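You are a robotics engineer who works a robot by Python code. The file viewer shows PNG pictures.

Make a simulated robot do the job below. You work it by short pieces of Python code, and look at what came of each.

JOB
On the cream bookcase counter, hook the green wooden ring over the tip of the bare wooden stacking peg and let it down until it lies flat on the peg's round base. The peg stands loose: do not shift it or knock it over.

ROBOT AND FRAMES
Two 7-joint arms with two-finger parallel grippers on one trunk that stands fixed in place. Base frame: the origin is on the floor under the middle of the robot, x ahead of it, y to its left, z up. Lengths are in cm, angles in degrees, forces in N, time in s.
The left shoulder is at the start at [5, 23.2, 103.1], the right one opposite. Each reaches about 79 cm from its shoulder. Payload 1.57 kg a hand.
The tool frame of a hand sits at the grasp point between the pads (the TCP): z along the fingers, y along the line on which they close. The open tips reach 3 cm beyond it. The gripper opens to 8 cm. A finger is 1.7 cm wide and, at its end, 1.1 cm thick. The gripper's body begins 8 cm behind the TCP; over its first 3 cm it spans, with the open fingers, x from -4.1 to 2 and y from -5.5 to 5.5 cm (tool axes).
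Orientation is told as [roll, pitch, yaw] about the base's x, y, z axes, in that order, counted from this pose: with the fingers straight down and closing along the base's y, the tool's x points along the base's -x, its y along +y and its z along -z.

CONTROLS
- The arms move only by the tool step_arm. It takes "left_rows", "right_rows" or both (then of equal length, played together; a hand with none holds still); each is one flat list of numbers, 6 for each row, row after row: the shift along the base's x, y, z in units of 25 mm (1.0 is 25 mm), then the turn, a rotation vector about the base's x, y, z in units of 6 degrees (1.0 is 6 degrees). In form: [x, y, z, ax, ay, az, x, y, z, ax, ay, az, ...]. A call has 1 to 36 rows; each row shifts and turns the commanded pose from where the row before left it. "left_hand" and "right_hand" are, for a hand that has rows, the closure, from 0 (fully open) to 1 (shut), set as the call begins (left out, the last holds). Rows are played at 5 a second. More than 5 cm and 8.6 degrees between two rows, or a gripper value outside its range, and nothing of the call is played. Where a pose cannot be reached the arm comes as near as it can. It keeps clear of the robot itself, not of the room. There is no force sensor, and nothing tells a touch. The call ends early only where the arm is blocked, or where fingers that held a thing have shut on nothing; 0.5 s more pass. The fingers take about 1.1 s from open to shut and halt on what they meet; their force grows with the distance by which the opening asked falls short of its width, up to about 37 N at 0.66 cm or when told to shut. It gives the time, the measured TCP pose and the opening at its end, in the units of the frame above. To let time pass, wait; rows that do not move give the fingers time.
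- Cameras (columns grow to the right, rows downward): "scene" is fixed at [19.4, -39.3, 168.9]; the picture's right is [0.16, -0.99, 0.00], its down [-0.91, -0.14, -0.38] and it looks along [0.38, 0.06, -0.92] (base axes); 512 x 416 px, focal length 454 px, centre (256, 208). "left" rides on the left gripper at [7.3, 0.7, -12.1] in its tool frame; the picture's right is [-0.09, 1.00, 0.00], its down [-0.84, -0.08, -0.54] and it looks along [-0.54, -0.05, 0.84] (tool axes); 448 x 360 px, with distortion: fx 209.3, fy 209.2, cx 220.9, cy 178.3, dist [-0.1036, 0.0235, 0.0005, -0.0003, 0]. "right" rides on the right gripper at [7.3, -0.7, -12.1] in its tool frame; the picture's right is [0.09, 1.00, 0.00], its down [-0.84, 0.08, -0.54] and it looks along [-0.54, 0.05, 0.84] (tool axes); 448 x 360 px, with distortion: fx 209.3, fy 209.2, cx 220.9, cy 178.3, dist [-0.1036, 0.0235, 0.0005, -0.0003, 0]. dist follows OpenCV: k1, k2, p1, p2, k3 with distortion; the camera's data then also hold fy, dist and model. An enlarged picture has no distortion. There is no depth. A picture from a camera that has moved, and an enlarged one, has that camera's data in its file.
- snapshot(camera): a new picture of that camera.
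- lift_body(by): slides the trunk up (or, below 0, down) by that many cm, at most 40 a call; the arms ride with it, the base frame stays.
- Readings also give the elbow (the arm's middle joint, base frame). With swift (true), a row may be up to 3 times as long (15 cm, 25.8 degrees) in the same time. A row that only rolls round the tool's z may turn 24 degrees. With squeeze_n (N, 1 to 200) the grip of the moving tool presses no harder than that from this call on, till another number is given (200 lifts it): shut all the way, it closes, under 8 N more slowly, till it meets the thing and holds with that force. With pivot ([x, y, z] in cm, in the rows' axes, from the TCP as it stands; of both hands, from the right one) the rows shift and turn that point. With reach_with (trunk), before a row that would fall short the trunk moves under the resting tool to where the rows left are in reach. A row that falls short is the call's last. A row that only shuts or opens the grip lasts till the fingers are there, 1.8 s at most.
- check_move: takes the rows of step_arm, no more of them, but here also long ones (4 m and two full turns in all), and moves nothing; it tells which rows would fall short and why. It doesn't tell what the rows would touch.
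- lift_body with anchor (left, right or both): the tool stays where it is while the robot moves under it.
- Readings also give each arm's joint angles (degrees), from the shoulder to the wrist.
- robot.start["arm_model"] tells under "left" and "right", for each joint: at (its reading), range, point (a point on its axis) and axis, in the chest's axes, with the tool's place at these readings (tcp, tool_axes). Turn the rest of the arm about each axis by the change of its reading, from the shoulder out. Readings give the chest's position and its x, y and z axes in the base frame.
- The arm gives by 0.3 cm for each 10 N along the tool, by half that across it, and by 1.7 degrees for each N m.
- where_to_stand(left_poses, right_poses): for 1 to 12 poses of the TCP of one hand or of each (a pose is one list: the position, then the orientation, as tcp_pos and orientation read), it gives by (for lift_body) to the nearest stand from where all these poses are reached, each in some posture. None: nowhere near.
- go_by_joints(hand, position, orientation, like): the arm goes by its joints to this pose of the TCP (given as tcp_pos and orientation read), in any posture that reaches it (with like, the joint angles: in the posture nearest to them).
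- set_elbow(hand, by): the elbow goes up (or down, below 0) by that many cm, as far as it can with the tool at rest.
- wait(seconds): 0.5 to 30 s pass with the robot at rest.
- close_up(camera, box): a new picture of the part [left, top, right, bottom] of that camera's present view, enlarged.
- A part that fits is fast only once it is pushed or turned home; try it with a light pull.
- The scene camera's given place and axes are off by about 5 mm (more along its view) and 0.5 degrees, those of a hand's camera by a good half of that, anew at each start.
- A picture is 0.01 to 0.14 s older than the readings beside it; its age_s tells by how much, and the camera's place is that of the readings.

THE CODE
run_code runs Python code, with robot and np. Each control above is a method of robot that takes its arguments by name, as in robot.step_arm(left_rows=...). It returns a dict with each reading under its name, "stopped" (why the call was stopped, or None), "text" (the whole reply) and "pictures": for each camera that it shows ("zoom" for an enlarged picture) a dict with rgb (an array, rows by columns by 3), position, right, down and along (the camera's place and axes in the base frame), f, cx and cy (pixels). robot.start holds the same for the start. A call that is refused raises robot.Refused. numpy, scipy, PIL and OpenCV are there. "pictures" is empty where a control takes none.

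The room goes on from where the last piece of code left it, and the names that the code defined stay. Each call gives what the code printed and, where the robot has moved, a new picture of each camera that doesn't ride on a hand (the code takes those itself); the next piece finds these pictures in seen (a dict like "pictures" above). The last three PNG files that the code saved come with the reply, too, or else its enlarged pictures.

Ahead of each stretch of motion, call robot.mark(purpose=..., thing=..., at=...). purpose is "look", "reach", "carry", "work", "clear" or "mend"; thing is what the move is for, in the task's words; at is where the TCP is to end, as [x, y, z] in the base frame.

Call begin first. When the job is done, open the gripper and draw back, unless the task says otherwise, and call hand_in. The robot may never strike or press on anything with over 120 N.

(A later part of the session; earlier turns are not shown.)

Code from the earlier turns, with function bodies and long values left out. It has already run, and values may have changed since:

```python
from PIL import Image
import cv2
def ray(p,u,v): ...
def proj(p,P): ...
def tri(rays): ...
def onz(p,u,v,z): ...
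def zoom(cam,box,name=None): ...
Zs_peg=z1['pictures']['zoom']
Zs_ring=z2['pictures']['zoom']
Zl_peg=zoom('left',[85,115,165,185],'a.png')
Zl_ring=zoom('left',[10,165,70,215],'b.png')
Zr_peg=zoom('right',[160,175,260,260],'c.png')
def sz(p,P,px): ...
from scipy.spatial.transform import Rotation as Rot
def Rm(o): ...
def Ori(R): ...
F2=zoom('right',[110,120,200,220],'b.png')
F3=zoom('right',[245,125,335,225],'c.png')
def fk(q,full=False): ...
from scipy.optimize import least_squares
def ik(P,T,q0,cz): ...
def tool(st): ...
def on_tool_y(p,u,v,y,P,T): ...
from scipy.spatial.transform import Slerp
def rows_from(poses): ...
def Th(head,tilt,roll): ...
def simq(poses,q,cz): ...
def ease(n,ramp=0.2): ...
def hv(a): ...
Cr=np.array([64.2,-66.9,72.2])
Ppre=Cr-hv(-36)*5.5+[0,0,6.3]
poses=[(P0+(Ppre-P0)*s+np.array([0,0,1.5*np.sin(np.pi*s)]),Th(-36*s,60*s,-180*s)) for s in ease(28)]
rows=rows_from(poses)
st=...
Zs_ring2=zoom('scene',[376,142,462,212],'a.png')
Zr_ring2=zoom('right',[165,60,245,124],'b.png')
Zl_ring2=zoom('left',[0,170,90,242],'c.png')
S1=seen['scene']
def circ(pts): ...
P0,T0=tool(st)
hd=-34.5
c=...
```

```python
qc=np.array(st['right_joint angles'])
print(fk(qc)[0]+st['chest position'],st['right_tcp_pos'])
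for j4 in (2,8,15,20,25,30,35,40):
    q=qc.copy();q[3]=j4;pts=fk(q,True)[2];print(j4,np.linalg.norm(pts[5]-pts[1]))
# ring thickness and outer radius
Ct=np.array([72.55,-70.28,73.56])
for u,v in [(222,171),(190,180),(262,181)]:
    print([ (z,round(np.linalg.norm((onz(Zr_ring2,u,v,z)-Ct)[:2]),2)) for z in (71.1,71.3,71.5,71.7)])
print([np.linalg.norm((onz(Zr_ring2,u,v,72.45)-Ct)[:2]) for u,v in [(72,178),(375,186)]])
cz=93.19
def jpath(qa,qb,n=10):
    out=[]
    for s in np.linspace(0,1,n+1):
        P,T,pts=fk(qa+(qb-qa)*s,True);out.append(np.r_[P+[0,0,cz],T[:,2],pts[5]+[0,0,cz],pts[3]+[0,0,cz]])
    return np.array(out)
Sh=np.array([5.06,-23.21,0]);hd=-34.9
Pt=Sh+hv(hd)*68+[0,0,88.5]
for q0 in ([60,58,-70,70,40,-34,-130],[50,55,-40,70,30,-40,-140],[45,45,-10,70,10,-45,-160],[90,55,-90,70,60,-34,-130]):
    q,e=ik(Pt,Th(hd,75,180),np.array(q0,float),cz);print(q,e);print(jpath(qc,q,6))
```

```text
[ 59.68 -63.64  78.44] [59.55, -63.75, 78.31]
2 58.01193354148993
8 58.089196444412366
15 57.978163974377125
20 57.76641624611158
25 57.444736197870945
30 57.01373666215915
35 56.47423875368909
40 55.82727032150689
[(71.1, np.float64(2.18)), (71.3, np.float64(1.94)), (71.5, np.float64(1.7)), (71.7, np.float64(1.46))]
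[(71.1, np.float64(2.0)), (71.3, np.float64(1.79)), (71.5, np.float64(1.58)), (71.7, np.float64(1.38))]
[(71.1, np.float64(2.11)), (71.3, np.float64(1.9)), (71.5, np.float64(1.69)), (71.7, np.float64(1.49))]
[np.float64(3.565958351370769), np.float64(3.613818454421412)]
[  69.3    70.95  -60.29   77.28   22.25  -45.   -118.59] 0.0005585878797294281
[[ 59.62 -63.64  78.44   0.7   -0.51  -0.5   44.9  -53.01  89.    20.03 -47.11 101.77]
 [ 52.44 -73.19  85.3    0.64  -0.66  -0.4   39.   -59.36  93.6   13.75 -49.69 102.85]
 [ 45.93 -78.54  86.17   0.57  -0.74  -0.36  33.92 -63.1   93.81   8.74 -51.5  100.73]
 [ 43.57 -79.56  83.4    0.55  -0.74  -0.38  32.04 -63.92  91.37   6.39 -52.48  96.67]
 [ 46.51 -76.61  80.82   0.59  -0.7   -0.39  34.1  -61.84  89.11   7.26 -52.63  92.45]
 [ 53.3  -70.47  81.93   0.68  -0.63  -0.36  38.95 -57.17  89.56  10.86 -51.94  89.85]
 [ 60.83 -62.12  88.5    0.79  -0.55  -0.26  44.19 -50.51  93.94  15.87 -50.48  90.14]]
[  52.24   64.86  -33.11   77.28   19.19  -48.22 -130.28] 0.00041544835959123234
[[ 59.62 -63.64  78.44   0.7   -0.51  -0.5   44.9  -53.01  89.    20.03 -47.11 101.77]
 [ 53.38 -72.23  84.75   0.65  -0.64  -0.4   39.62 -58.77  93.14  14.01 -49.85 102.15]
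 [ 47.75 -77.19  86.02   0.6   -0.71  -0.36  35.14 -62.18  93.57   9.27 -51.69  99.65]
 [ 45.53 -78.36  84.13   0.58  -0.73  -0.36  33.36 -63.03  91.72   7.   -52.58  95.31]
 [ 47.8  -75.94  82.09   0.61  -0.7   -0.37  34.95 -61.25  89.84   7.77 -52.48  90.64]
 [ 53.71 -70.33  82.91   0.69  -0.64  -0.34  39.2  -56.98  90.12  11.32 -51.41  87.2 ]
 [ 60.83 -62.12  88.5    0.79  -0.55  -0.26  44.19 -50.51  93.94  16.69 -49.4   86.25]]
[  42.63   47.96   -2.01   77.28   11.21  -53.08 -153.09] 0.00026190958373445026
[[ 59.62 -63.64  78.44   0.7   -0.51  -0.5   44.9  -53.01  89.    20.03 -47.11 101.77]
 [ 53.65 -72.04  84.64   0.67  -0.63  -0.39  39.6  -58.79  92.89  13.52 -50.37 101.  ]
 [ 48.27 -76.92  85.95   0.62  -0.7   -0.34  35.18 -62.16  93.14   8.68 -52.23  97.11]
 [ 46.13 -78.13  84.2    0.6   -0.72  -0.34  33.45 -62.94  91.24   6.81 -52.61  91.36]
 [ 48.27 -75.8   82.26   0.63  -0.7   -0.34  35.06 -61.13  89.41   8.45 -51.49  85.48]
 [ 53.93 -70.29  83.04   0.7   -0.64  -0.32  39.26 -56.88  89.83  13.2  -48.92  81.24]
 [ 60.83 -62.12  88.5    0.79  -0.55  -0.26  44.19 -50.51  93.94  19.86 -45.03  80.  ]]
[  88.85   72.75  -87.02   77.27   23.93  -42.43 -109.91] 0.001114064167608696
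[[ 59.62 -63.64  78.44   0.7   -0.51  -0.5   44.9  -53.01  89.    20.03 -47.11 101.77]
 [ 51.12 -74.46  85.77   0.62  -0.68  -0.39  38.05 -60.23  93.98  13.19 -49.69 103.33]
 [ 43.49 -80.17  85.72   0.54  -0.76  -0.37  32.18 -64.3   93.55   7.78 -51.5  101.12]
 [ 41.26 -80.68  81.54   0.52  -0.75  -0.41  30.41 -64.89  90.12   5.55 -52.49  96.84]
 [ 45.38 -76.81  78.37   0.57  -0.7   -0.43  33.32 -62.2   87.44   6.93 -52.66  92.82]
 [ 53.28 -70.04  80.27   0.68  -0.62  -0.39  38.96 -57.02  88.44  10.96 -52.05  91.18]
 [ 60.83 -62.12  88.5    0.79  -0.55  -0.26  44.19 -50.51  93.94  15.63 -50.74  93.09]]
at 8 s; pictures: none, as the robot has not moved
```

```python
Pend=Sh+hv(hd)*75+[0,0,76]
for d in (64,60,56,52):
  for z,tilt in ((78.3,75),(78.3,90),(90,75)):
    via=Sh+hv(hd)*d+[0,0,z]
    c=robot.check_move(right_rows=rows_from([(P0,T0),(via,Th(hd,tilt,180)),(Pend,Th(hd,75,180))]))
    print(d,z,tilt,c['text'][:170])
print([m for m in dir(robot) if not m.startswith('_')])
```

```text
64 78.3 75 right hand would fall short: row 2 (row 2: joint 1 at its end (1 is at the shoulder); short by 4.4 cm and 0.0 degrees; another posture of the arm reaches the last pose; w
64 78.3 90 right hand would fall short: row 2 (row 2: joint 1 at its end (1 is at the shoulder); short by 6.1 cm and 8.0 degrees; another posture of the arm reaches the last pose; w
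64 90 75 right hand would fall short: row 2 (row 2: joint 1 at its end (1 is at the shoulder); short by 4.2 cm and 0.0 degrees; another posture of the arm reaches the last pose; w
60 78.3 75 right hand would fall short: row 2 (row 2: joint 1 at its end (1 is at the shoulder); short by 4.4 cm and 0.0 degrees; another posture of the arm reaches the last pose; w
60 78.3 90 right hand would fall short: row 2 (row 2: joint 1 at its end (1 is at the shoulder); short by 5.6 cm and 6.0 degrees; another posture of the arm reaches the last pose; w
60 90 75 right hand would fall short: row 2 (row 2: joint 1 at its end (1 is at the shoulder); short by 4.1 cm and 0.0 degrees; another posture of the arm reaches the last pose; w
56 78.3 75 right hand would fall short: row 2 (row 2: joint 1 at its end (1 is at the shoulder); short by 4.5 cm and 0.0 degrees; another posture of the arm reaches the last pose; w
56 78.3 90 right hand would fall short: row 2 (row 2: joint 1 at its end (1 is at the shoulder); short by 5.4 cm and 5.0 degrees; another posture of the arm reaches the last pose; w
56 90 75 right hand would fall short: row 2 (row 2: joint 1 at its end (1 is at the shoulder); short by 4.2 cm and 0.0 degrees; another posture of the arm reaches the last pose; w
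52 78.3 75 every row is in reach
52 78.3 90 right hand would fall short: row 2 (row 2: joint 1 at its end (1 is at the shoulder); short by 5.5 cm and 4.0 degrees; another posture of the arm reaches the last pose; w
52 90 75 every row is in reach
['Refused', 'start']
at 8 s; pictures: scene
```

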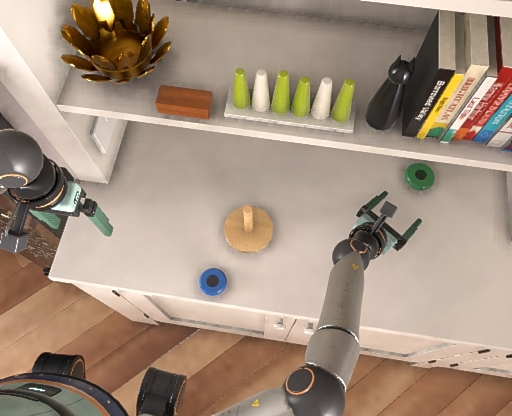

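```python
L1=robot.snapshot(camera='left')['pictures']['left']
Image.fromarray(cv2.resize(L1['rgb'],None,fx=2,fy=2,interpolation=cv2.INTER_CUBIC)).save('a.png')
G=zoom('scene',[325,185,430,270],'b.png')
Zl_peg2=zoom('left',[70,120,180,208],'c.png')
def dev(path):
    a,b=path[0,:3],path[-1,:3];p=path[:,:3]
    t=np.clip((p-a)@(b-a)/((b-a)@(b-a)),0,1)
    return np.linalg.norm(p-(a+t[:,None]*(b-a)),axis=1).max(),p[:,2].min(),np.linalg.norm(np.diff(p,axis=0),axis=1).sum()
for d in (58,60,62,64,66):
  for q0 in ([50,65,-40,90,30,-45,-130],[30,65,-15,90,20,-50,-135]):
    Pt=Sh+hv(hd)*d+[0,0,89]
    q,e=ik(Pt,Th(hd,74,180),np.array(q0,float),cz);jp=jpath(qc,q,20);print(d,q,round(e,3),np.round(dev(jp),1),jp[-1,9:],jp[8:,2].min().round(1))
```

```text
58 [  45.62   85.31  -40.08  106.49   21.64  -58.36 -108.14] 0.001 [13.5 78.4 32.4] [  8.7  -52.45  91.71] 84.6
58 [  19.18   71.17   -2.4   106.49   18.64  -63.65 -124.5 ] 0.001 [10.3 78.4 26.5] [ 10.03 -51.05  84.8 ] 82.8
60 [  45.89   81.32  -38.    101.18   21.65  -56.9  -112.68] 0.001 [14.7 78.4 34.3] [ 10.16 -52.13  90.38] 84.2
60 [  26.32   69.76   -8.3   101.18   18.69  -61.33 -126.66] 0.0 [12.4 78.4 29.6] [ 11.41 -50.74  84.69] 83.5
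62 [  47.32   77.29  -36.83   95.62   21.6   -55.32 -117.32] 0.0 [16.2 78.4 37. ] [ 11.7  -51.67  89.19] 83.8
62 [  32.18   66.88  -11.68   95.63   18.39  -59.33 -130.36] 0.0 [14.5 78.4 33.2] [ 13.01 -50.13  84.13] 83.5
64 [  49.74   73.41  -36.6    89.77   21.58  -53.48 -121.77] 0.0 [17.9 78.4 40.5] [ 13.32 -51.09  88.25] 83.3
64 [  37.42   63.94  -14.23   89.78   18.09  -57.15 -134.09] 0.0 [16.5 78.4 37.4] [ 14.66 -49.45  83.74] 83.2
66 [  52.82   69.72  -37.05   83.56   21.64  -51.34 -126.  ] 0.0 [19.7 78.4 44.7] [ 14.99 -50.41  87.61] 82.7
66 [  42.39   61.06  -16.37   83.56   17.83  -54.72 -137.74] 0.0 [18.6 78.4 42.1] [ 16.35 -48.71  83.59] 82.8
at 8 s; pictures: a.png, b.png, c.png
```

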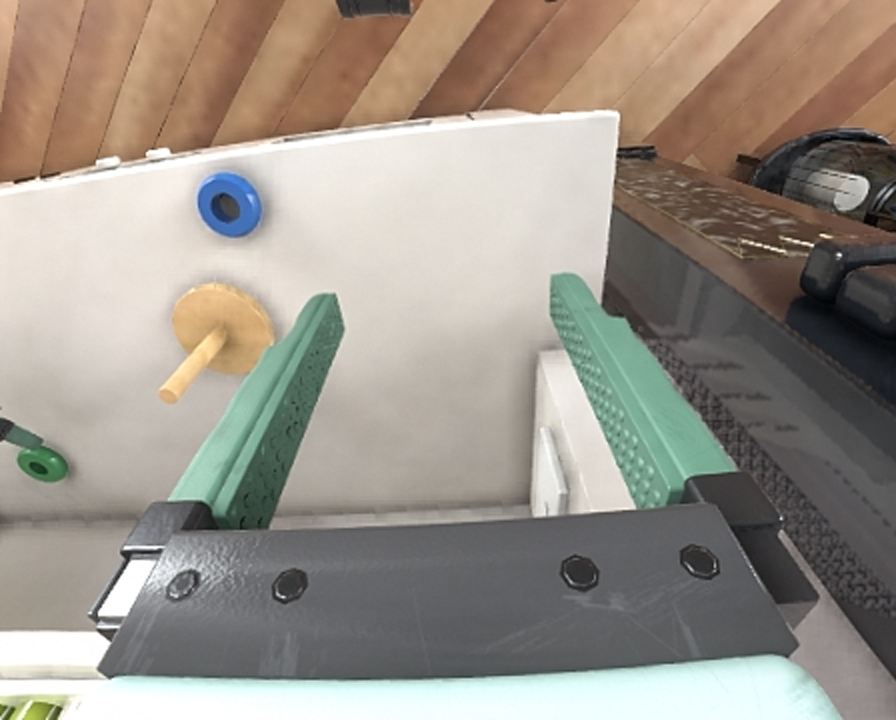

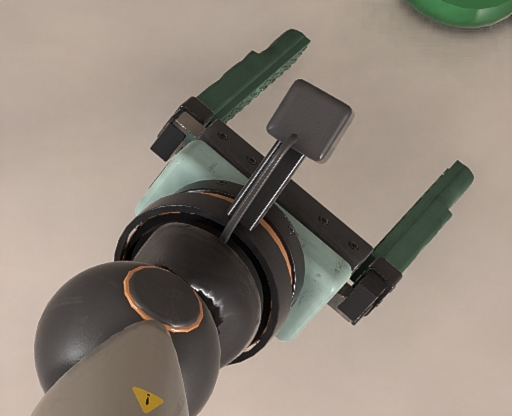

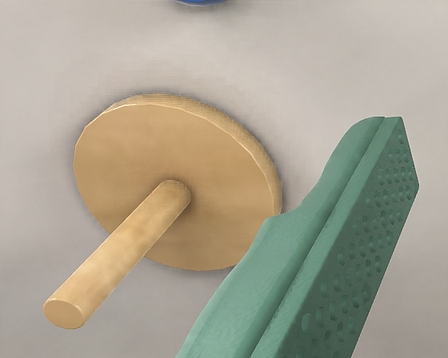

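```python
Pt=Sh+hv(hd)*60+[0,0,89]
q,e=ik(Pt,Th(hd,74,180),np.array([40,79,-30,101,21,-58,-116.]),cz);print(q)
robot.mark(purpose='reach',thing='green wooden ring',at=[float(x) for x in Sh+hv(hd)*77+[0,0,76.5]])
st=robot.go_by_joints(hand='right',position=[float(x) for x in Pt],orientation=[float(x) for x in Ori(Th(hd,74,180))],like=[float(x) for x in q])
print(st['text'])
if st['stopped'] is None and st['right_joint angles'][1]<90 and st['right_tcp_pos'][2]>88:
    st=robot.lift_body(by=max(-10,st['trunk travel left (down, up)'][0]))
    print(st['text'])
    P0,T0=tool(st)
    for d in (76.5,77,77.5,78,78.3):
        print(d,robot.check_move(right_rows=rows_from([(P0,T0),(Sh+hv(hd)*d+[0,0,75.1],Th(hd,75,180))]))['text'])
```

```text
[  39.36   79.72  -29.91  101.18   21.26  -57.63 -114.87]
t: 11.4
left_tcp_pos: [40.51, -6.84, 99.82]
left_orientation: [-0.1, 0.0, 0.0]
left_grip_width: 7.99
left_joint angles: [122.5, -9.7, -78.8, 50.0, -67.1, 113.5, -112.2]
left_elbow: [28.78, 16.26, 108.8]
right_tcp_pos: [54.33, -57.58, 89.03]
right_orientation: [0.8, 74.0, 145.9]
right_grip_width: 8.01
right_joint angles: [38.0, 79.2, -27.8, 101.2, 21.4, -57.9, -116.1]
right_elbow: [10.22, -51.94, 88.95]
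trunk travel left (down, up): [-10.0, 34.3]
chest position: [0.09, 0.02, 93.03]
chest axes: [[1.0, 0.0, 0.0], [0.0, 1.0, 0.0], [0.0, 0.0, 1.0]]
t: 13.2
left_tcp_pos: [40.48, -6.95, 89.98]
left_orientation: [-0.1, 0.0, 0.0]
left_grip_width: 7.99
left_joint angles: [122.6, -9.7, -78.9, 50.0, -67.0, 113.4, -112.3]
left_elbow: [29.12, 16.34, 99.11]
right_tcp_pos: [54.27, -57.37, 79.18]
right_orientation: [0.4, 74.0, 145.7]
right_grip_width: 8.01
right_joint angles: [39.9, 79.8, -30.3, 101.2, 21.6, -57.6, -115.2]
right_elbow: [10.3, -52.02, 79.47]
trunk travel left (down, up): [0.0, 44.3]
chest position: [0.08, 0.01, 83.11]
chest axes: [[1.0, 0.0, -0.0001], [0.0, 1.0, 0.0], [0.0001, 0.0, 1.0]]
76.5 every row is in reach
77 every row is in reach
77.5 every row is in reach
78 every row is in reach
78.3 every row is in reach
at 13 s; pictures: scene
```

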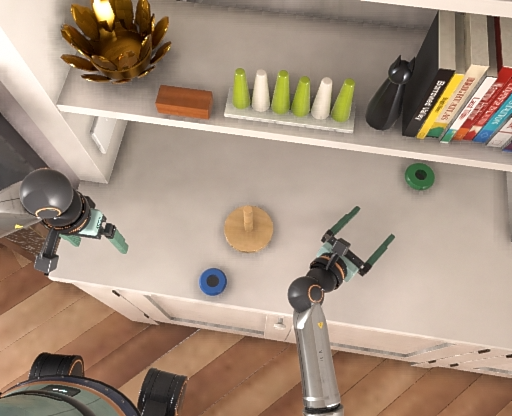

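```python
def zoom_at(cam,P,w,name=None):
    p=robot.snapshot(camera=cam)['pictures'][cam]
    u,v=proj(p,P)[0];H,W=p['rgb'].shape[:2];h=w*H/W
    u=min(max(u,w/2),W-w/2);v=min(max(v,h/2),H-h/2)
    return zoom(cam,[int(u-w/2),int(v-h/2),int(u+w/2),int(v+h/2)],name)
Zr_ring3=zoom_at('right',Ct,75,'a.png')
Zl_peg3=zoom_at('left',[53,-32.6,77],130,'b.png')
L2=robot.snapshot(camera='left')['pictures']['left'];R2=robot.snapshot(camera='right')['pictures']['right']
Image.fromarray(np.hstack([L2['rgb'],R2['rgb']])).save('c.png')
print(proj(Zr_ring3,Ct))
st2=st
```

```text
[[227.99 188.37]]
at 13 s; pictures: a.png, b.png, c.png
```

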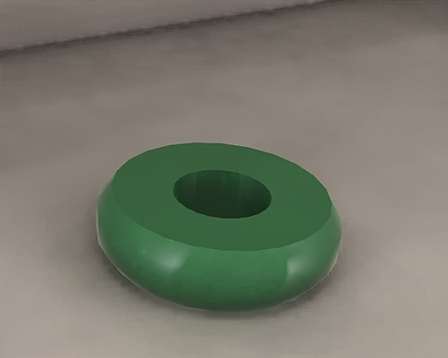

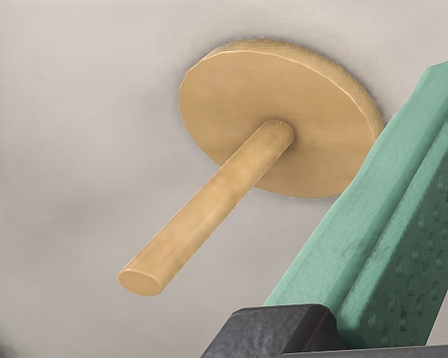

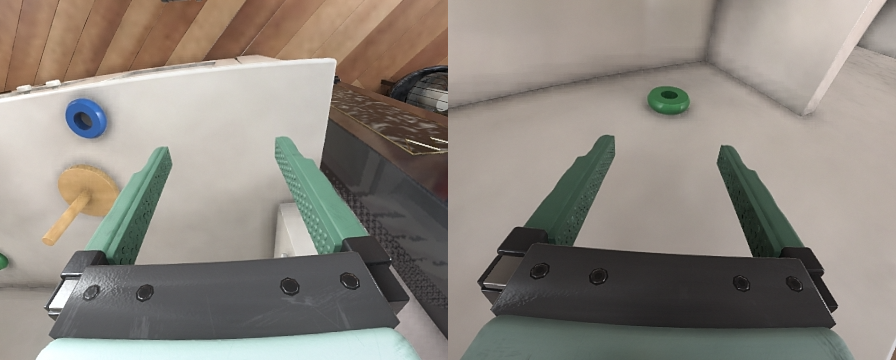

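```python
def line(a,b,n,ramp=0.25):
    sl=Slerp([0,1],Rot.from_matrix([a[1],b[1]]))
    return [(a[0]+(b[0]-a[0])*s,sl(min(s,1)).as_matrix()) for s in ease(n,ramp)]
def brief(st):
    print({k:st[k] for k in ('t','stopped','right_tcp_pos','right_orientation','right_grip_width','right_joint angles','right_elbow','chest position')})
print(tri([ray(Zr_ring2,225,147),ray(Zr_ring3,222.5,193)]))
tgt=(Sh+hv(hd)*77.3+[0,0,76.7],Th(hd,75,180))
rows=rows_from(line(tool(st),tgt,14,0.4))
c=robot.check_move(right_rows=rows);print(c['text'])
st=robot.step_arm(right_rows=rows,right_hand=1);brief(st)
Zr_ring4=zoom_at('right',Ct,110,'a.png')
R3=robot.snapshot(camera='right')['pictures']['right']
Image.fromarray(cv2.resize(R3['rgb'],None,fx=2,fy=2,interpolation=cv2.INTER_CUBIC)).save('b.png')
Zl4=zoom('left',[0,228,70,284],'c.png')
print(tgt[0],proj(Zr_ring4,Ct))
```

```text
(array([ 73.12, -70.58,  73.08]), [np.float64(0.0467580397942681), np.float64(0.04675803979427205)])
every row is in reach
{'t': 16.4, 'stopped': None, 'right_tcp_pos': [68.41, -67.53, 76.59], 'right_orientation': [-0.7, 74.8, 144.1], 'right_grip_width': 0.0, 'right_joint angles': [75.3, 44.7, -39.1, 28.9, 23.9, -26.4, -153.8], 'right_elbow': [26.25, -42.92, 79.09], 'chest position': [0.08, 0.01, 83.11]}
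[ 68.46 -67.44  76.7 ] [[228.18 183.75]]
at 16 s; pictures: scene, a.png, b.png, c.png
```

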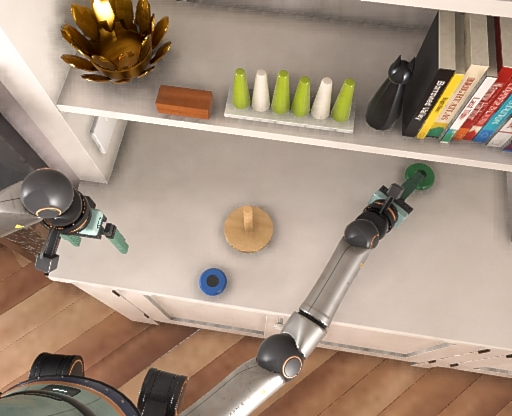

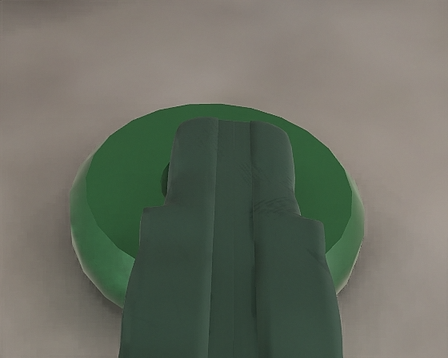

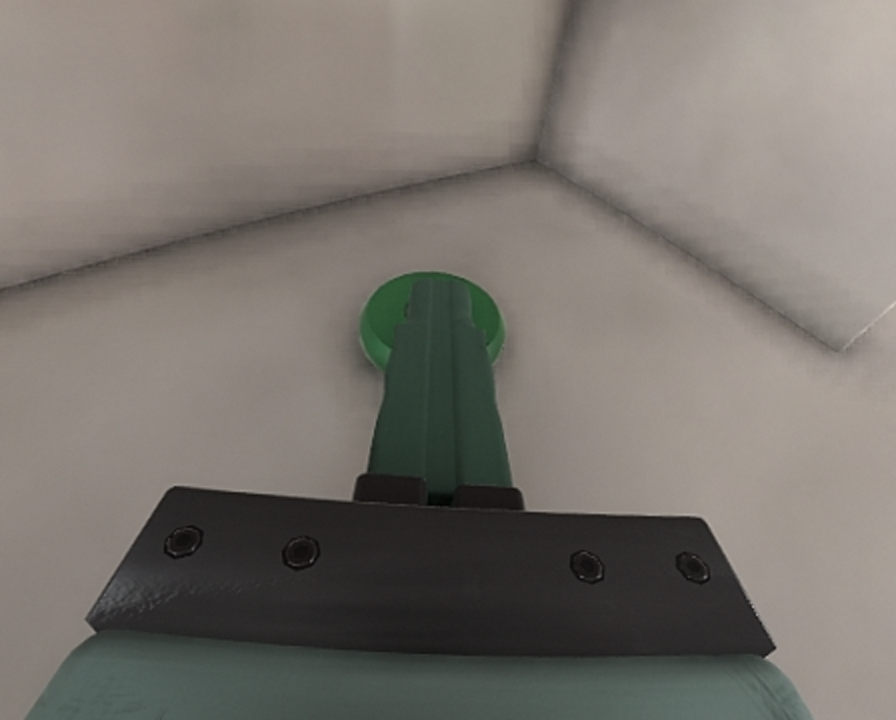

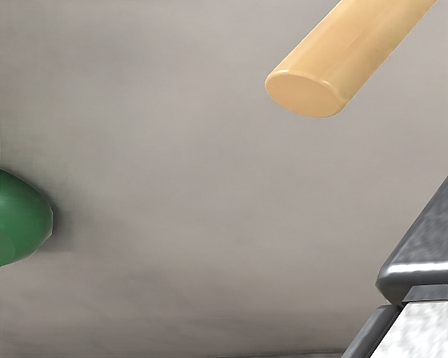

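```python
st3=st
def corr(p,c):
    q=dict(p);M=np.stack([p['right'],p['down'],p['along']],1)
    M2=M@Rot.from_rotvec(np.radians(c[3:6])).as_matrix()
    q['position']=p['position']+M@c[:3];q['right'],q['down'],q['along']=M2.T
    return q
circs=[ # cam, pic, key, radius key, points
 ('r',Zr_ring2,'ring','rh',[(164,147),(286,149),(223,106),(227,191)]),
 ('r',Zr_ring2,'ring','rt',[(87,148),(361,155),(220,59),(225,246)]),
 ('s',Zs_ring2,'ring','rh',[(232,191),(303,198),(263,163),(272,226)]),
 ('s',Zs_ring2,'ring','rt',[(189,187),(346,202),(257,125),(277,265)]),
 ('s',Zs_ring,'ring0','rh',[(230.5,184),(298.5,193),(260,157),(269,220)]),
 ('s',Zs_ring,'ring0','rt',[(188,178),(340,198),(252,119),(276,258.5)]),
 ('r',Zr_ring3,'ring','rh',[(173.5,189),(272,198),(213,170),(232,218.5)]),
 ('r',Zr_ring3,'ring','rt',[(110.5,186),(332,207),(200,142.5),(244,249.5)]),
 ('r',Zr_ring4,'ring','rt',[(86,190),(352,198),(212,104)]),
 ('r',Zr_ring4,'ring','rh',[(161,183)]),
 ('s',Zs_peg,'base','rb',[(113.5,212),(384,214),(250,340),(290,93)]),
 ('l',Zl_peg,'base','rb',[(136,142),(215,69),(280,262),(354,190)]),
 ('l',Zl_peg2,'base','rb',[(74,160),(140,103),(212,270),(275,205)]),
 ('l',Zl_peg3,'base','rb',[(179,97),(243,51),(320,197)]),
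 ('r',Zr_peg,'base','rb',[(109,148),(213,71),(320,152),(245,226)]),
]
ptsobs=[('s',Zs_peg,'tip',(244,106)),('l',Zl_peg,'tip',(146,278)),('l',Zl_peg2,'tip',(64,314)),('l',Zl_peg3,'tip',(140,283)),('l',Zl4,'tip',(305,94)),
 ('l',Zl_ring,'ring0',(203,189)),('l',Zl_ring2,'ring',(99,304))]
Ps,Ts=tool(robot.start);Pg,Tg=np.array([59.55,-63.75,78.31]),Rm([-0.1,59.9,144.0]);P3,T3=tool(st3)
known=[('r',F2,Ps+Ts@[.8,-4.1,3],(268,60)),('r',F2,Ps+Ts@[-.8,-4.1,3],(272,127)),('r',F3,Ps+Ts@[.8,4.1,3],(160,75)),('r',F3,Ps+Ts@[-.8,4.1,3],(144,141)),
 ('s',G,Pg+Tg@[.8,-4.1,3],(309,39)),('s',G,Pg+Tg@[.8,4.1,3],(457,160)),('r',Zr_ring4,P3+T3@[.8,0,3],(234,121))]
def unpack(x):
    return dict(s=x[0:6],l=x[6:12],r=x[12:18],ring=x[18:21],ring0=np.r_[x[21:23],x[20]],base=x[23:26],tip=np.r_[x[23:25],x[26]],rh=x[27],rt=x[28],rb=x[29],n=x[30:].reshape(-1,3))
keys={}
def pk(p): return keys.setdefault(tuple(np.round(p['position'],1)),len(keys))
for o in circs+ptsobs+known: pk(o[1])
def res(x):
    u=unpack(x);r=[u['s']/[.35,.35,.7,.35,.35,.35],u['l']/.2,u['r']/.2,u['n'].ravel()/.07]
    def cp(cam,p):
        q=corr(p,u[cam]);q['position']=q['position']+u['n'][pk(p)];return q
    for cam,p,k,rk,pts in circs:
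        q=cp(cam,p);r.append([(np.linalg.norm((onz(q,a,b,u[k][2])-u[k])[:2])-u[rk])/.04 for a,b in pts])
    for cam,p,k,uv in ptsobs:
        o,d=ray(cp(cam,p),*uv);r.append(np.cross(u[k]-o,d)/.04)
    for cam,p,X,uv in known:
        o,d=ray(corr(p,u[cam]),*uv);r.append(np.cross(X-o,d)/(.08 if cam=='r' else .15))
    return np.concatenate(r)
x0=np.r_[np.zeros(18),Ct,64.3,-66.9,53,-32.6,72.6,84.4,1.39,3.08,5.5,np.zeros(3*len(keys))]
s=least_squares(res,x0);U=unpack(s.x);sd=unpack(np.sqrt(np.diag(np.linalg.inv(s.jac.T@s.jac))))
for k in U:
    if k!='n':print(k,np.round(U[k],2),np.round(sd[k],2))
print(2*s.cost,len(s.fun)-len(x0))
print('radial',(U['ring']-Sh)@hv(hd),'lat',(U['ring']-Sh)@hv(hd+90),'corner',P3+T3@[-.85,0,3],(P3+T3@[-.85,0,3]-Sh)@hv(hd),(P3+T3@[-.85,0,3]-Sh)@hv(hd+90))
```

```text
s [ 0.14  0.35 -0.18 -0.19  0.05 -0.05] [0.26 0.25 0.28 0.15 0.14 0.12]
l [ 0.02 -0.01  0.26 -0.13 -0.06 -0.15] [0.15 0.12 0.14 0.1  0.11 0.11]
r [ 0.09  0.2   0.14  0.1   0.11 -0.01] [0.06 0.05 0.11 0.11 0.14 0.17]
ring [ 72.47 -70.32  73.32] [0.13 0.1  0.13]
ring0 [ 64.45 -67.21  73.32] [0.11 0.09 0.13]
base [ 53.15 -32.5   72.98] [0.11 0.07 0.14]
tip [ 53.15 -32.5   84.06] [0.11 0.07 0.13]
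rh 1.4 0.01
rt 3.1 0.02
rb 5.45 0.02
59.69660785633893 85
radial 82.23977832231498 lat -0.06364203403852395 corner [ 70.6  -69.07  74.98] 79.98633176457457 -0.11367698777829018
at 16 s; pictures: none, as the robot has not moved
```

```python
def rel(dP,n,ramp=0.3):
    I=np.eye(3);return rows_from(line((np.zeros(3),I),(np.array(dP,float),I),n,ramp))
print(fk(np.array(st['right_joint angles']))[0]+st['chest position'])
rows=rel(hv(hd)*0.35+[0,0,-1.85],6,0.5)
st=robot.step_arm(right_rows=rows);brief(st)
print(fk(np.array(st['right_joint angles']))[0]+st['chest position'])
Zr_ring5=zoom_at('right',U['ring'],110,'a.png')
def overlay(p,cam,circles,name):
    im=np.ascontiguousarray(p['rgb'].copy());q=corr(p,U[cam]);a=np.linspace(0,2*np.pi,48,endpoint=False)
    im=cv2.resize(im,None,fx=2,fy=2,interpolation=cv2.INTER_CUBIC)
    for C,r_ in circles:
        for u,v in proj(q,np.array(C)+r_*np.stack([np.cos(a),np.sin(a),0*a],1)): cv2.circle(im,(int(round(2*u)),int(round(2*v))),1,(255,0,0),-1)
    Image.fromarray(im).save(name)
overlay(Zr_ring5,'r',[(U['ring'],1.4),(U['ring'],3.1)],'a.png')
```

```text
[ 68.48 -67.55  76.55]
{'t': 18.0, 'stopped': None, 'right_tcp_pos': [68.7, -67.75, 74.84], 'right_orientation': [-0.9, 74.9, 143.8], 'right_grip_width': 0.0, 'right_joint angles': [75.6, 42.8, -39.3, 23.6, 24.2, -22.2, -154.7], 'right_elbow': [27.02, -42.14, 79.11], 'chest position': [0.06, 0.03, 83.11]}
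[ 68.73 -67.8   74.79]
at 18 s; pictures: scene, a.png
```

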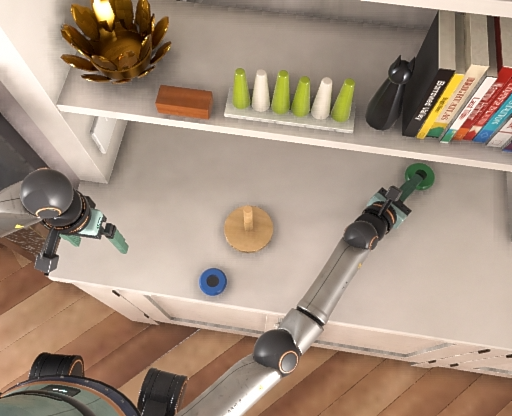

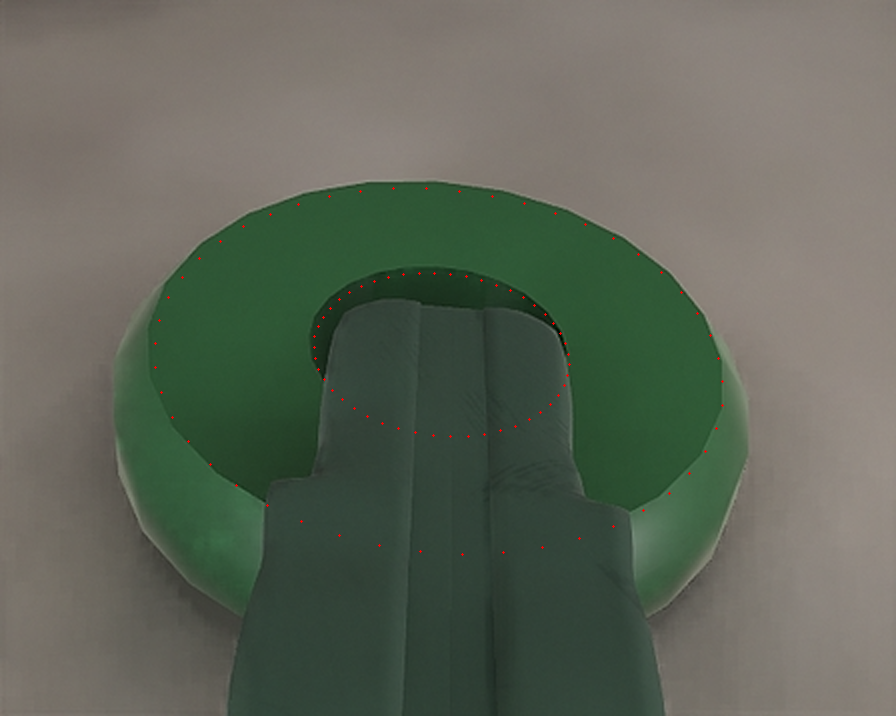

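```python
robot.mark(purpose='work',thing='green wooden ring',at=[float(x) for x in tool(st)[0]-hv(hd)*7])
rows=rel(-hv(hd)*2.0,5,0.4);rows[2]-=0.08/2.5
st=robot.step_arm(right_rows=rows);brief(st)
print(fk(np.array(st['right_joint angles']))[0]+st['chest position'])
Zr_ring6=zoom_at('right',U['ring']-hv(hd)*1.5,120)
overlay(Zr_ring6,'r',[(U['ring']-hv(hd)*2,1.4),(U['ring']-hv(hd)*2,3.1)],'a.png')
```

```text
{'t': 19.2, 'stopped': None, 'right_tcp_pos': [67.06, -66.68, 74.53], 'right_orientation': [-1.0, 75.1, 144.0], 'right_grip_width': 0.0, 'right_joint angles': [66.2, 49.3, -37.3, 41.7, 18.7, -29.9, -143.7], 'right_elbow': [24.05, -44.73, 76.67], 'chest position': [0.08, 0.01, 83.1]}
[ 67.13 -66.69  74.52]
at 19 s; pictures: scene, a.png
```

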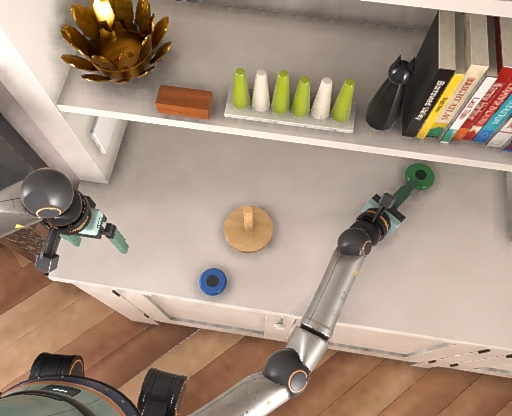

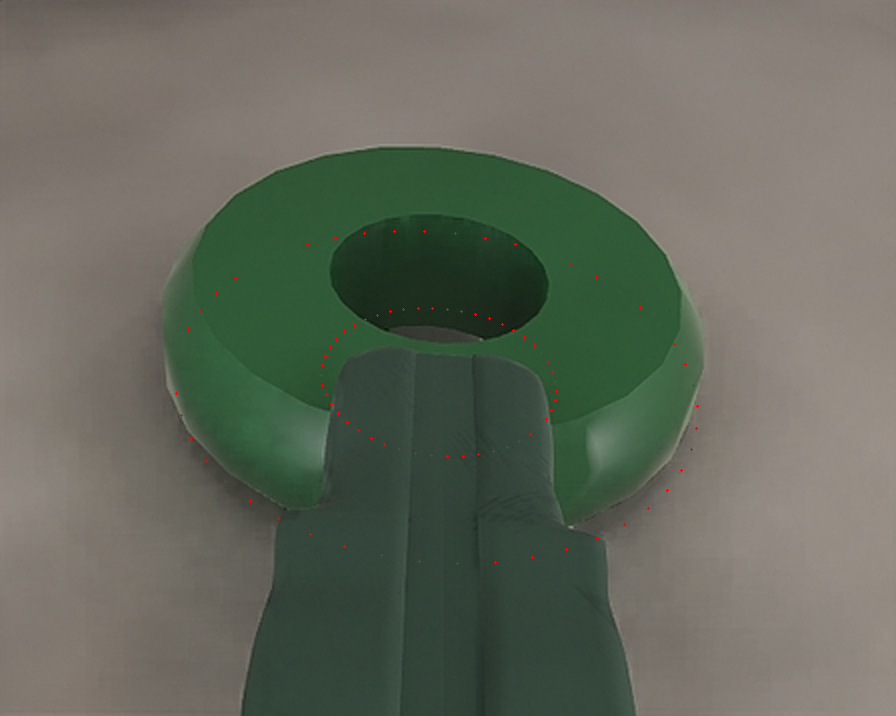

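```python
Zs_ring3=zoom('scene',[376,142,462,212])
a=Zs_ring2['rgb'];b=Zs_ring3['rgb']
d=np.clip(128+3*(b.astype(int)-a.astype(int)),0,255).astype(np.uint8)
Image.fromarray(cv2.resize(np.hstack([x[100:310,150:370] for x in (a,b,d)]),None,fx=2,fy=2,interpolation=cv2.INTER_CUBIC)).save('a.png')
overlay(Zr_ring6,'r',[(U['ring'],1.4),(U['ring'],3.1),(U['ring']-[0,0,1.8],1.4),(U['ring']-[0,0,.9],3.5)],'b.png')
def fitring(p,cam,hole,top,x0):
    q=corr(p,U[cam])
    def f(x): return [np.linalg.norm((onz(q,a,b,x[2])-x)[:2])-r_ for pts,r_ in ((hole,1.4),(top,3.1)) for a,b in pts]
    s=least_squares(f,x0);return s.x,np.abs(s.fun).max()
print(fitring(Zr_ring6,'r',np.array([(330,268),(549,286),(428,214),(452,341)])/2,np.array([(193,268),(682,310),(410,146)])/2,U['ring']))
print(fitring(Zr_ring5,'r',np.array([(309,340),(428,267)])/2,np.array([(148,335),(722,380),(410,181)])/2,U['ring']))
P0,T0=tool(st)
for tilt in (70,72,75,78,80):
  for d in (77.6,77.9,78.2,78.5,78.8):
    print(tilt,d,robot.check_move(right_rows=rows_from([(P0,T0),(Sh+hv(hd)*d+[0,0,73.8],Th(hd,tilt,180))]))['text'][:130])
```

```text
(array([ 72.49, -70.28,  73.4 ]), np.float64(0.022965054453641942))
(array([ 72.4 , -70.21,  73.49]), np.float64(0.007465825702295037))
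70 77.6 every row is in reach
70 77.9 right hand would fall short: row 1 (row 1: the arm is stretched; short by 0.3 cm and 1.0 degrees; no clear posture reaches the las
70 78.2 right hand would fall short: row 1 (row 1: the arm is stretched; short by 0.4 cm and 1.0 degrees; no clear posture reaches the las
70 78.5 right hand would fall short: row 1 (row 1: the arm is stretched; short by 0.7 cm and 1.0 degrees; no clear posture reaches the las
70 78.8 right hand would fall short: row 1 (row 1: the arm is stretched; short by 0.9 cm and 1.0 degrees; no clear posture reaches the las
72 77.6 every row is in reach
72 77.9 every row is in reach
72 78.2 every row is in reach
72 78.5 right hand would fall short: row 1 (row 1: joint 7 at its end (1 is at the shoulder); short by 0.5 cm and 1.0 degrees; no clear po
72 78.8 right hand would fall short: row 1 (row 1: the arm is stretched; short by 0.8 cm and 1.0 degrees; no clear posture reaches the las
75 77.6 every row is in reach
75 77.9 every row is in reach
75 78.2 every row is in reach
75 78.5 right hand would fall short: row 1 (row 1: the arm is stretched; short by 0.3 cm and 0.0 degrees; no clear posture reaches the las
75 78.8 right hand would fall short: row 1 (row 1: the arm is stretched; short by 0.6 cm and 0.0 degrees; no clear posture reaches the las
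78 77.6 every row is in reach
78 77.9 every row is in reach
78 78.2 every row is in reach
78 78.5 every row is in reach
78 78.8 right hand would fall short: row 1 (row 1: the arm is stretched; short by 0.4 cm and 0.0 degrees; no clear posture reaches the las
80 77.6 every row is in reach
80 77.9 every row is in reach
80 78.2 every row is in reach
80 78.5 every row is in reach
80 78.8 right hand would fall short: row 1 (row 1: the arm is stretched; short by 0.4 cm and 0.0 degrees; no clear posture reaches the las
at 19 s; pictures: scene, a.png, b.png
```

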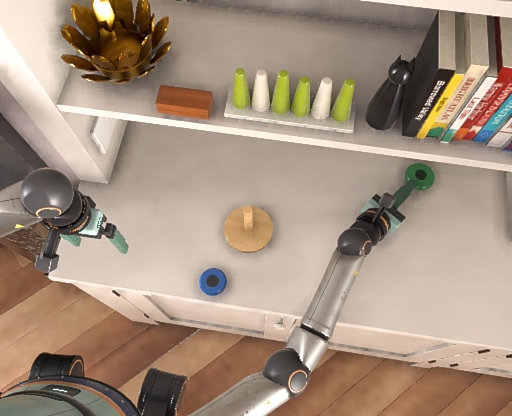

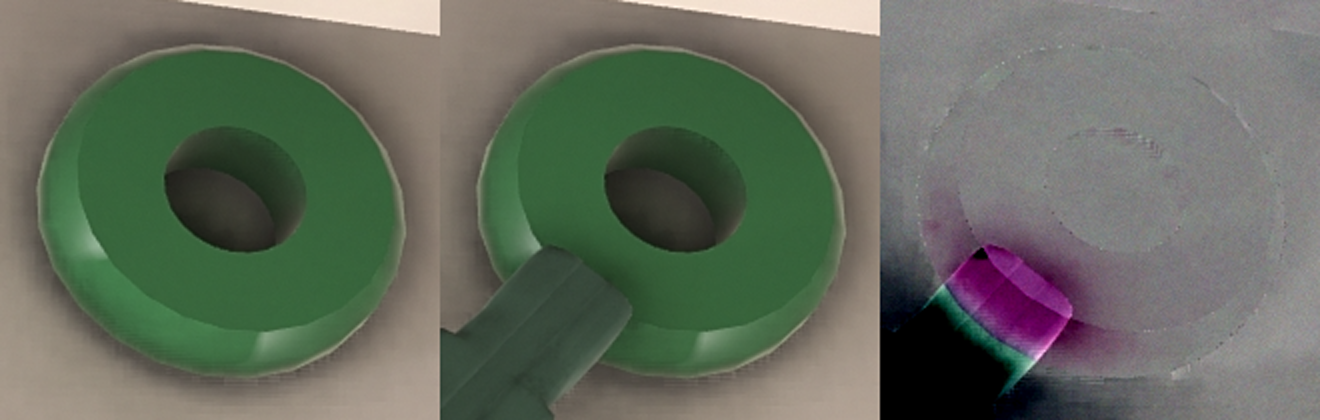

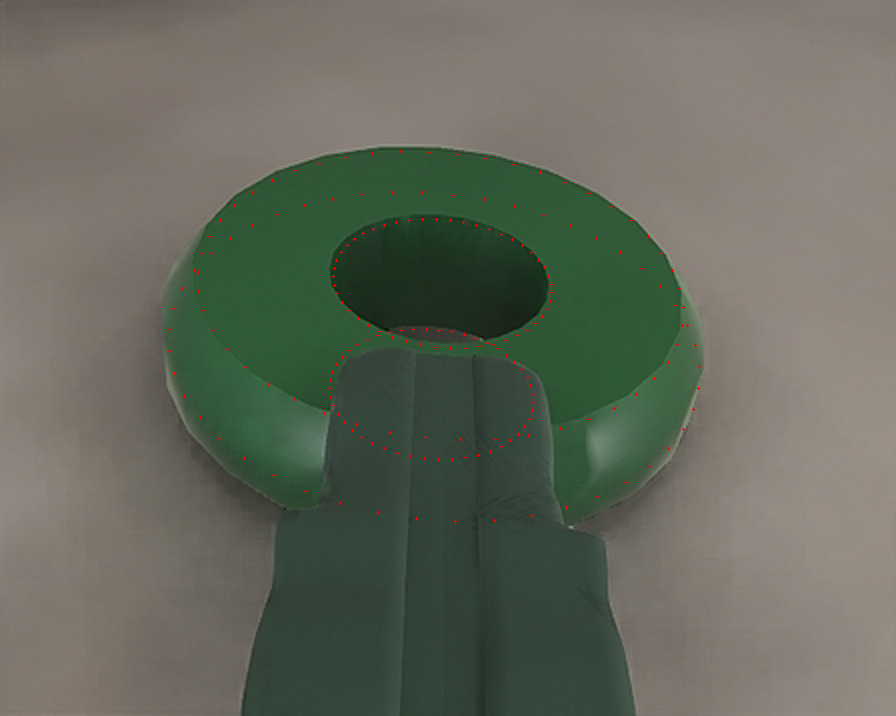

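```python
def shift(a,b,box):
    l_,t_,r_,b_=box
    A_=cv2.cvtColor(a,cv2.COLOR_RGB2GRAY).astype(np.float32)[t_:b_,l_:r_];B_=cv2.cvtColor(b,cv2.COLOR_RGB2GRAY).astype(np.float32)[t_:b_,l_:r_]
    cc,W=cv2.findTransformECC(A_,B_,np.eye(2,3,dtype=np.float32),cv2.MOTION_TRANSLATION,(3,200,1e-8),None,5)
    return [round(float(x),3) for x in (cc,W[0,2],W[1,2])]
Zs_ring3b=zoom('scene',[376,142,462,212])
for bx in ((225,152,315,232),(215,118,365,228)):
    print(shift(Zs_ring2['rgb'],Zs_ring3['rgb'],bx),shift(Zs_ring3b['rgb'],Zs_ring3['rgb'],bx))
Zs_peg2=zoom('scene',[210,190,290,265]);print('peg',shift(Zs_peg['rgb'],Zs_peg2['rgb'],(100,70,400,360)))
Pl=np.array(st['left_tcp_pos']);Tl=Rm(st['left_orientation'])
Gl=zoom_at('scene',Pl+[0,0,8],110)
im=cv2.resize(Gl['rgb'],None,fx=2,fy=2,interpolation=cv2.INTER_CUBIC);im=(255*(im/255.)**0.7).astype(np.uint8)
Image.fromarray(im).save('b.png')
q=corr(Gl,U['s'])
for zz,col in ((-8,(255,0,0)),(-11,(0,0,255))):
    pts=proj(q,[Pl+Tl@[x,y,zz] for x,y in ((-4.1,-5.5),(2,-5.5),(2,5.5),(-4.1,5.5))])*2
    cv2.polylines(im,[pts.round().astype(np.int32)],True,col,1)
Image.fromarray(im).save('a.png')
```

```text
[0.981, 0.01, 0.035] [1.0, -0.01, -0.01]
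[0.995, -0.057, 0.02] [1.0, 0.003, 0.017]
peg [0.919, -0.389, -1.044]
at 19 s; pictures: b.png, a.png
```

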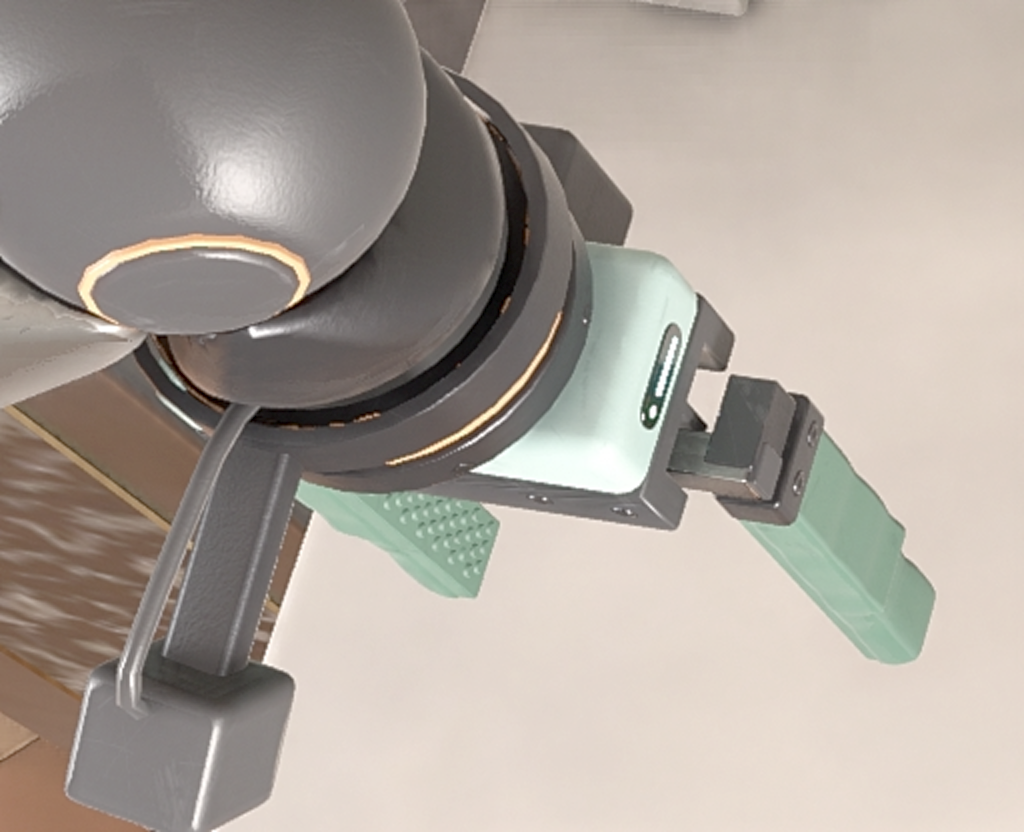

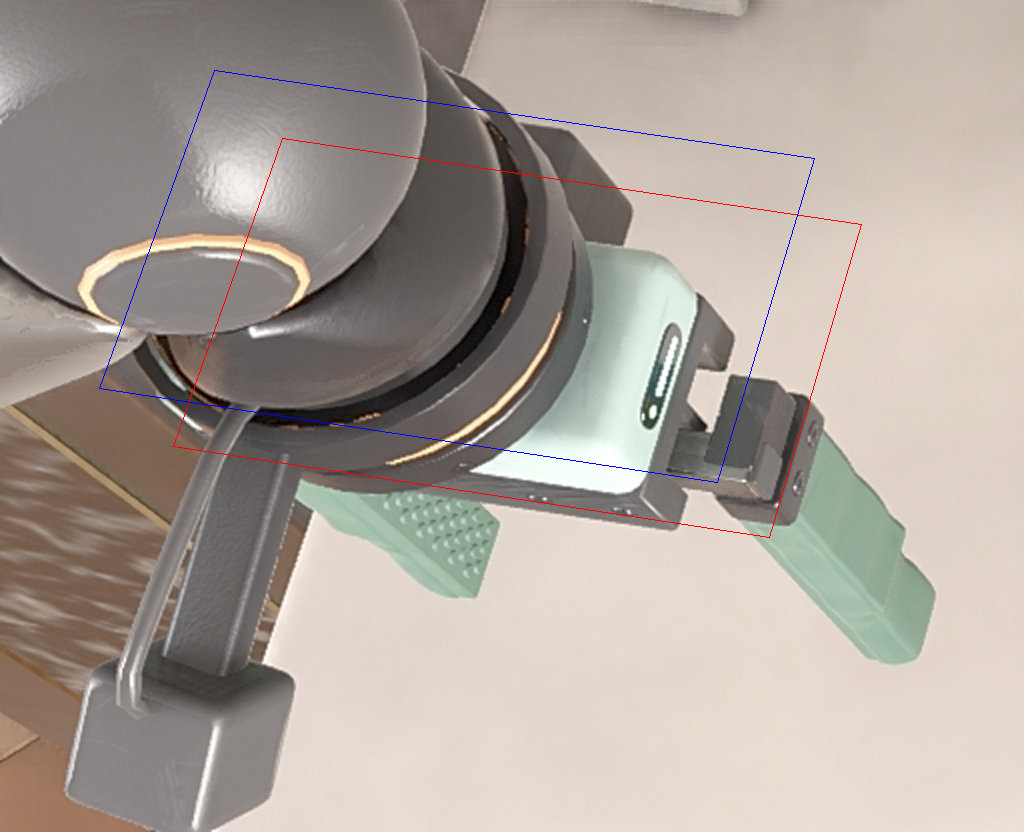

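```python
P0,T0=tool(st);Cn=np.array([72.49,-70.28,72.5])
print(T0.T@(Cn-P0),np.degrees(np.arctan2(T0[1,2],T0[0,2])),T0[2,1])
Tp=Th(hd,74,180)
lat=(Cn-Sh)@hv(hd+90)
via=(Sh+hv(hd)*75.55+hv(hd+90)*lat+[0,0,74.1],Tp)
tgt=(Sh+hv(hd)*78.12+hv(hd+90)*lat+[0,0,73.62],Tp)
poses=line((P0,T0),via,6,0.3)+line(via,tgt,8,0.5)[1:]
rows=rows_from(poses)
c=robot.check_move(right_rows=rows);print(c['text'],tgt[0])
if 'every row' in c['text']:
    robot.mark(purpose='reach',thing='green wooden ring',at=[float(x) for x in tgt[0]])
    st=robot.step_arm(right_rows=rows,right_hand=0);brief(st)
    print(fk(np.array(st['right_joint angles']))[0]+st['chest position'])
    Zr_ring7=zoom_at('right',Cn,150)
    overlay(Zr_ring7,'r',[(Cn+[0,0,.9],1.4),(Cn+[0,0,.9],3.1)],'a.png')
    Zs7=zoom('scene',[372,148,458,218],'b.png')
    P0,T0=tool(st);print(T0.T@(Cn-P0))
```

```text
[-0.29 -0.16  6.82] -34.96521361286315 -0.004487586014489731
every row is in reach [ 69.12 -67.93  73.62]
{'t': 22.4, 'stopped': None, 'right_tcp_pos': [69.13, -67.76, 73.85], 'right_orientation': [0.2, 74.0, 145.0], 'right_grip_width': 8.0, 'right_joint angles': [81.7, 37.4, -39.4, 8.6, 31.9, -15.8, -167.4], 'right_elbow': [29.12, -40.16, 81.06], 'chest position': [0.08, 0.01, 83.08]}
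[ 69.25 -67.85  73.73]
[-0.14  0.12  4.41]
at 22 s; pictures: scene, a.png, b.png
```

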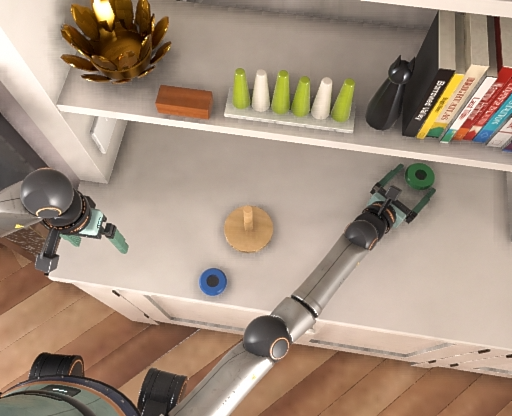

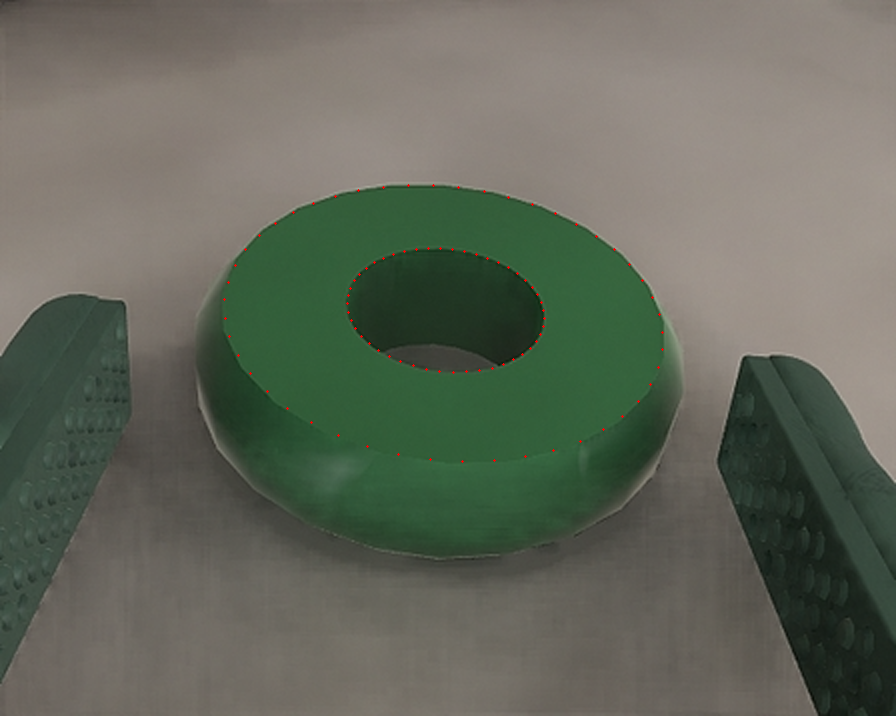

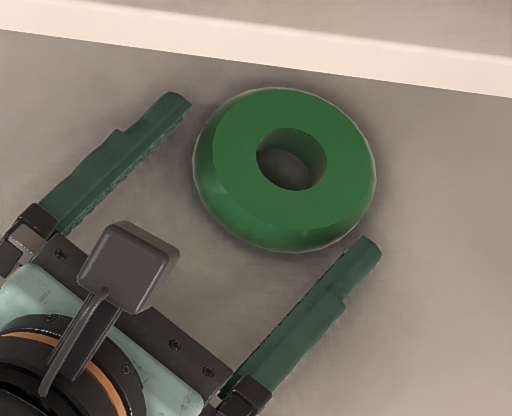

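```python
rows=rel(-hv(hd+90)*0.08,2)+[0.]*12
st=robot.step_arm(right_rows=rows,right_hand=0.235,squeeze_n=7);brief(st)
Zr_ring8=zoom_at('right',Cn,150)
overlay(Zr_ring8,'r',[(Cn+[0,0,.9],1.4),(Cn+[0,0,.9],3.1)],'a.png')
Zs8=zoom('scene',[372,148,458,218],'b.png')
print(shift(Zs7['rgb'],Zs8['rgb'],(245,115,340,200)))
```

```text
{'t': 24.3, 'stopped': None, 'right_tcp_pos': [69.07, -68.03, 73.72], 'right_orientation': [1.2, 73.8, 146.1], 'right_grip_width': 6.19, 'right_joint angles': [82.1, 37.2, -39.2, 7.7, 32.5, -15.6, -168.7], 'right_elbow': [29.36, -40.12, 81.51], 'chest position': [0.01, -0.05, 83.18]}
[0.972, 6.984, -6.429]
at 24 s; pictures: scene, a.png, b.png
```

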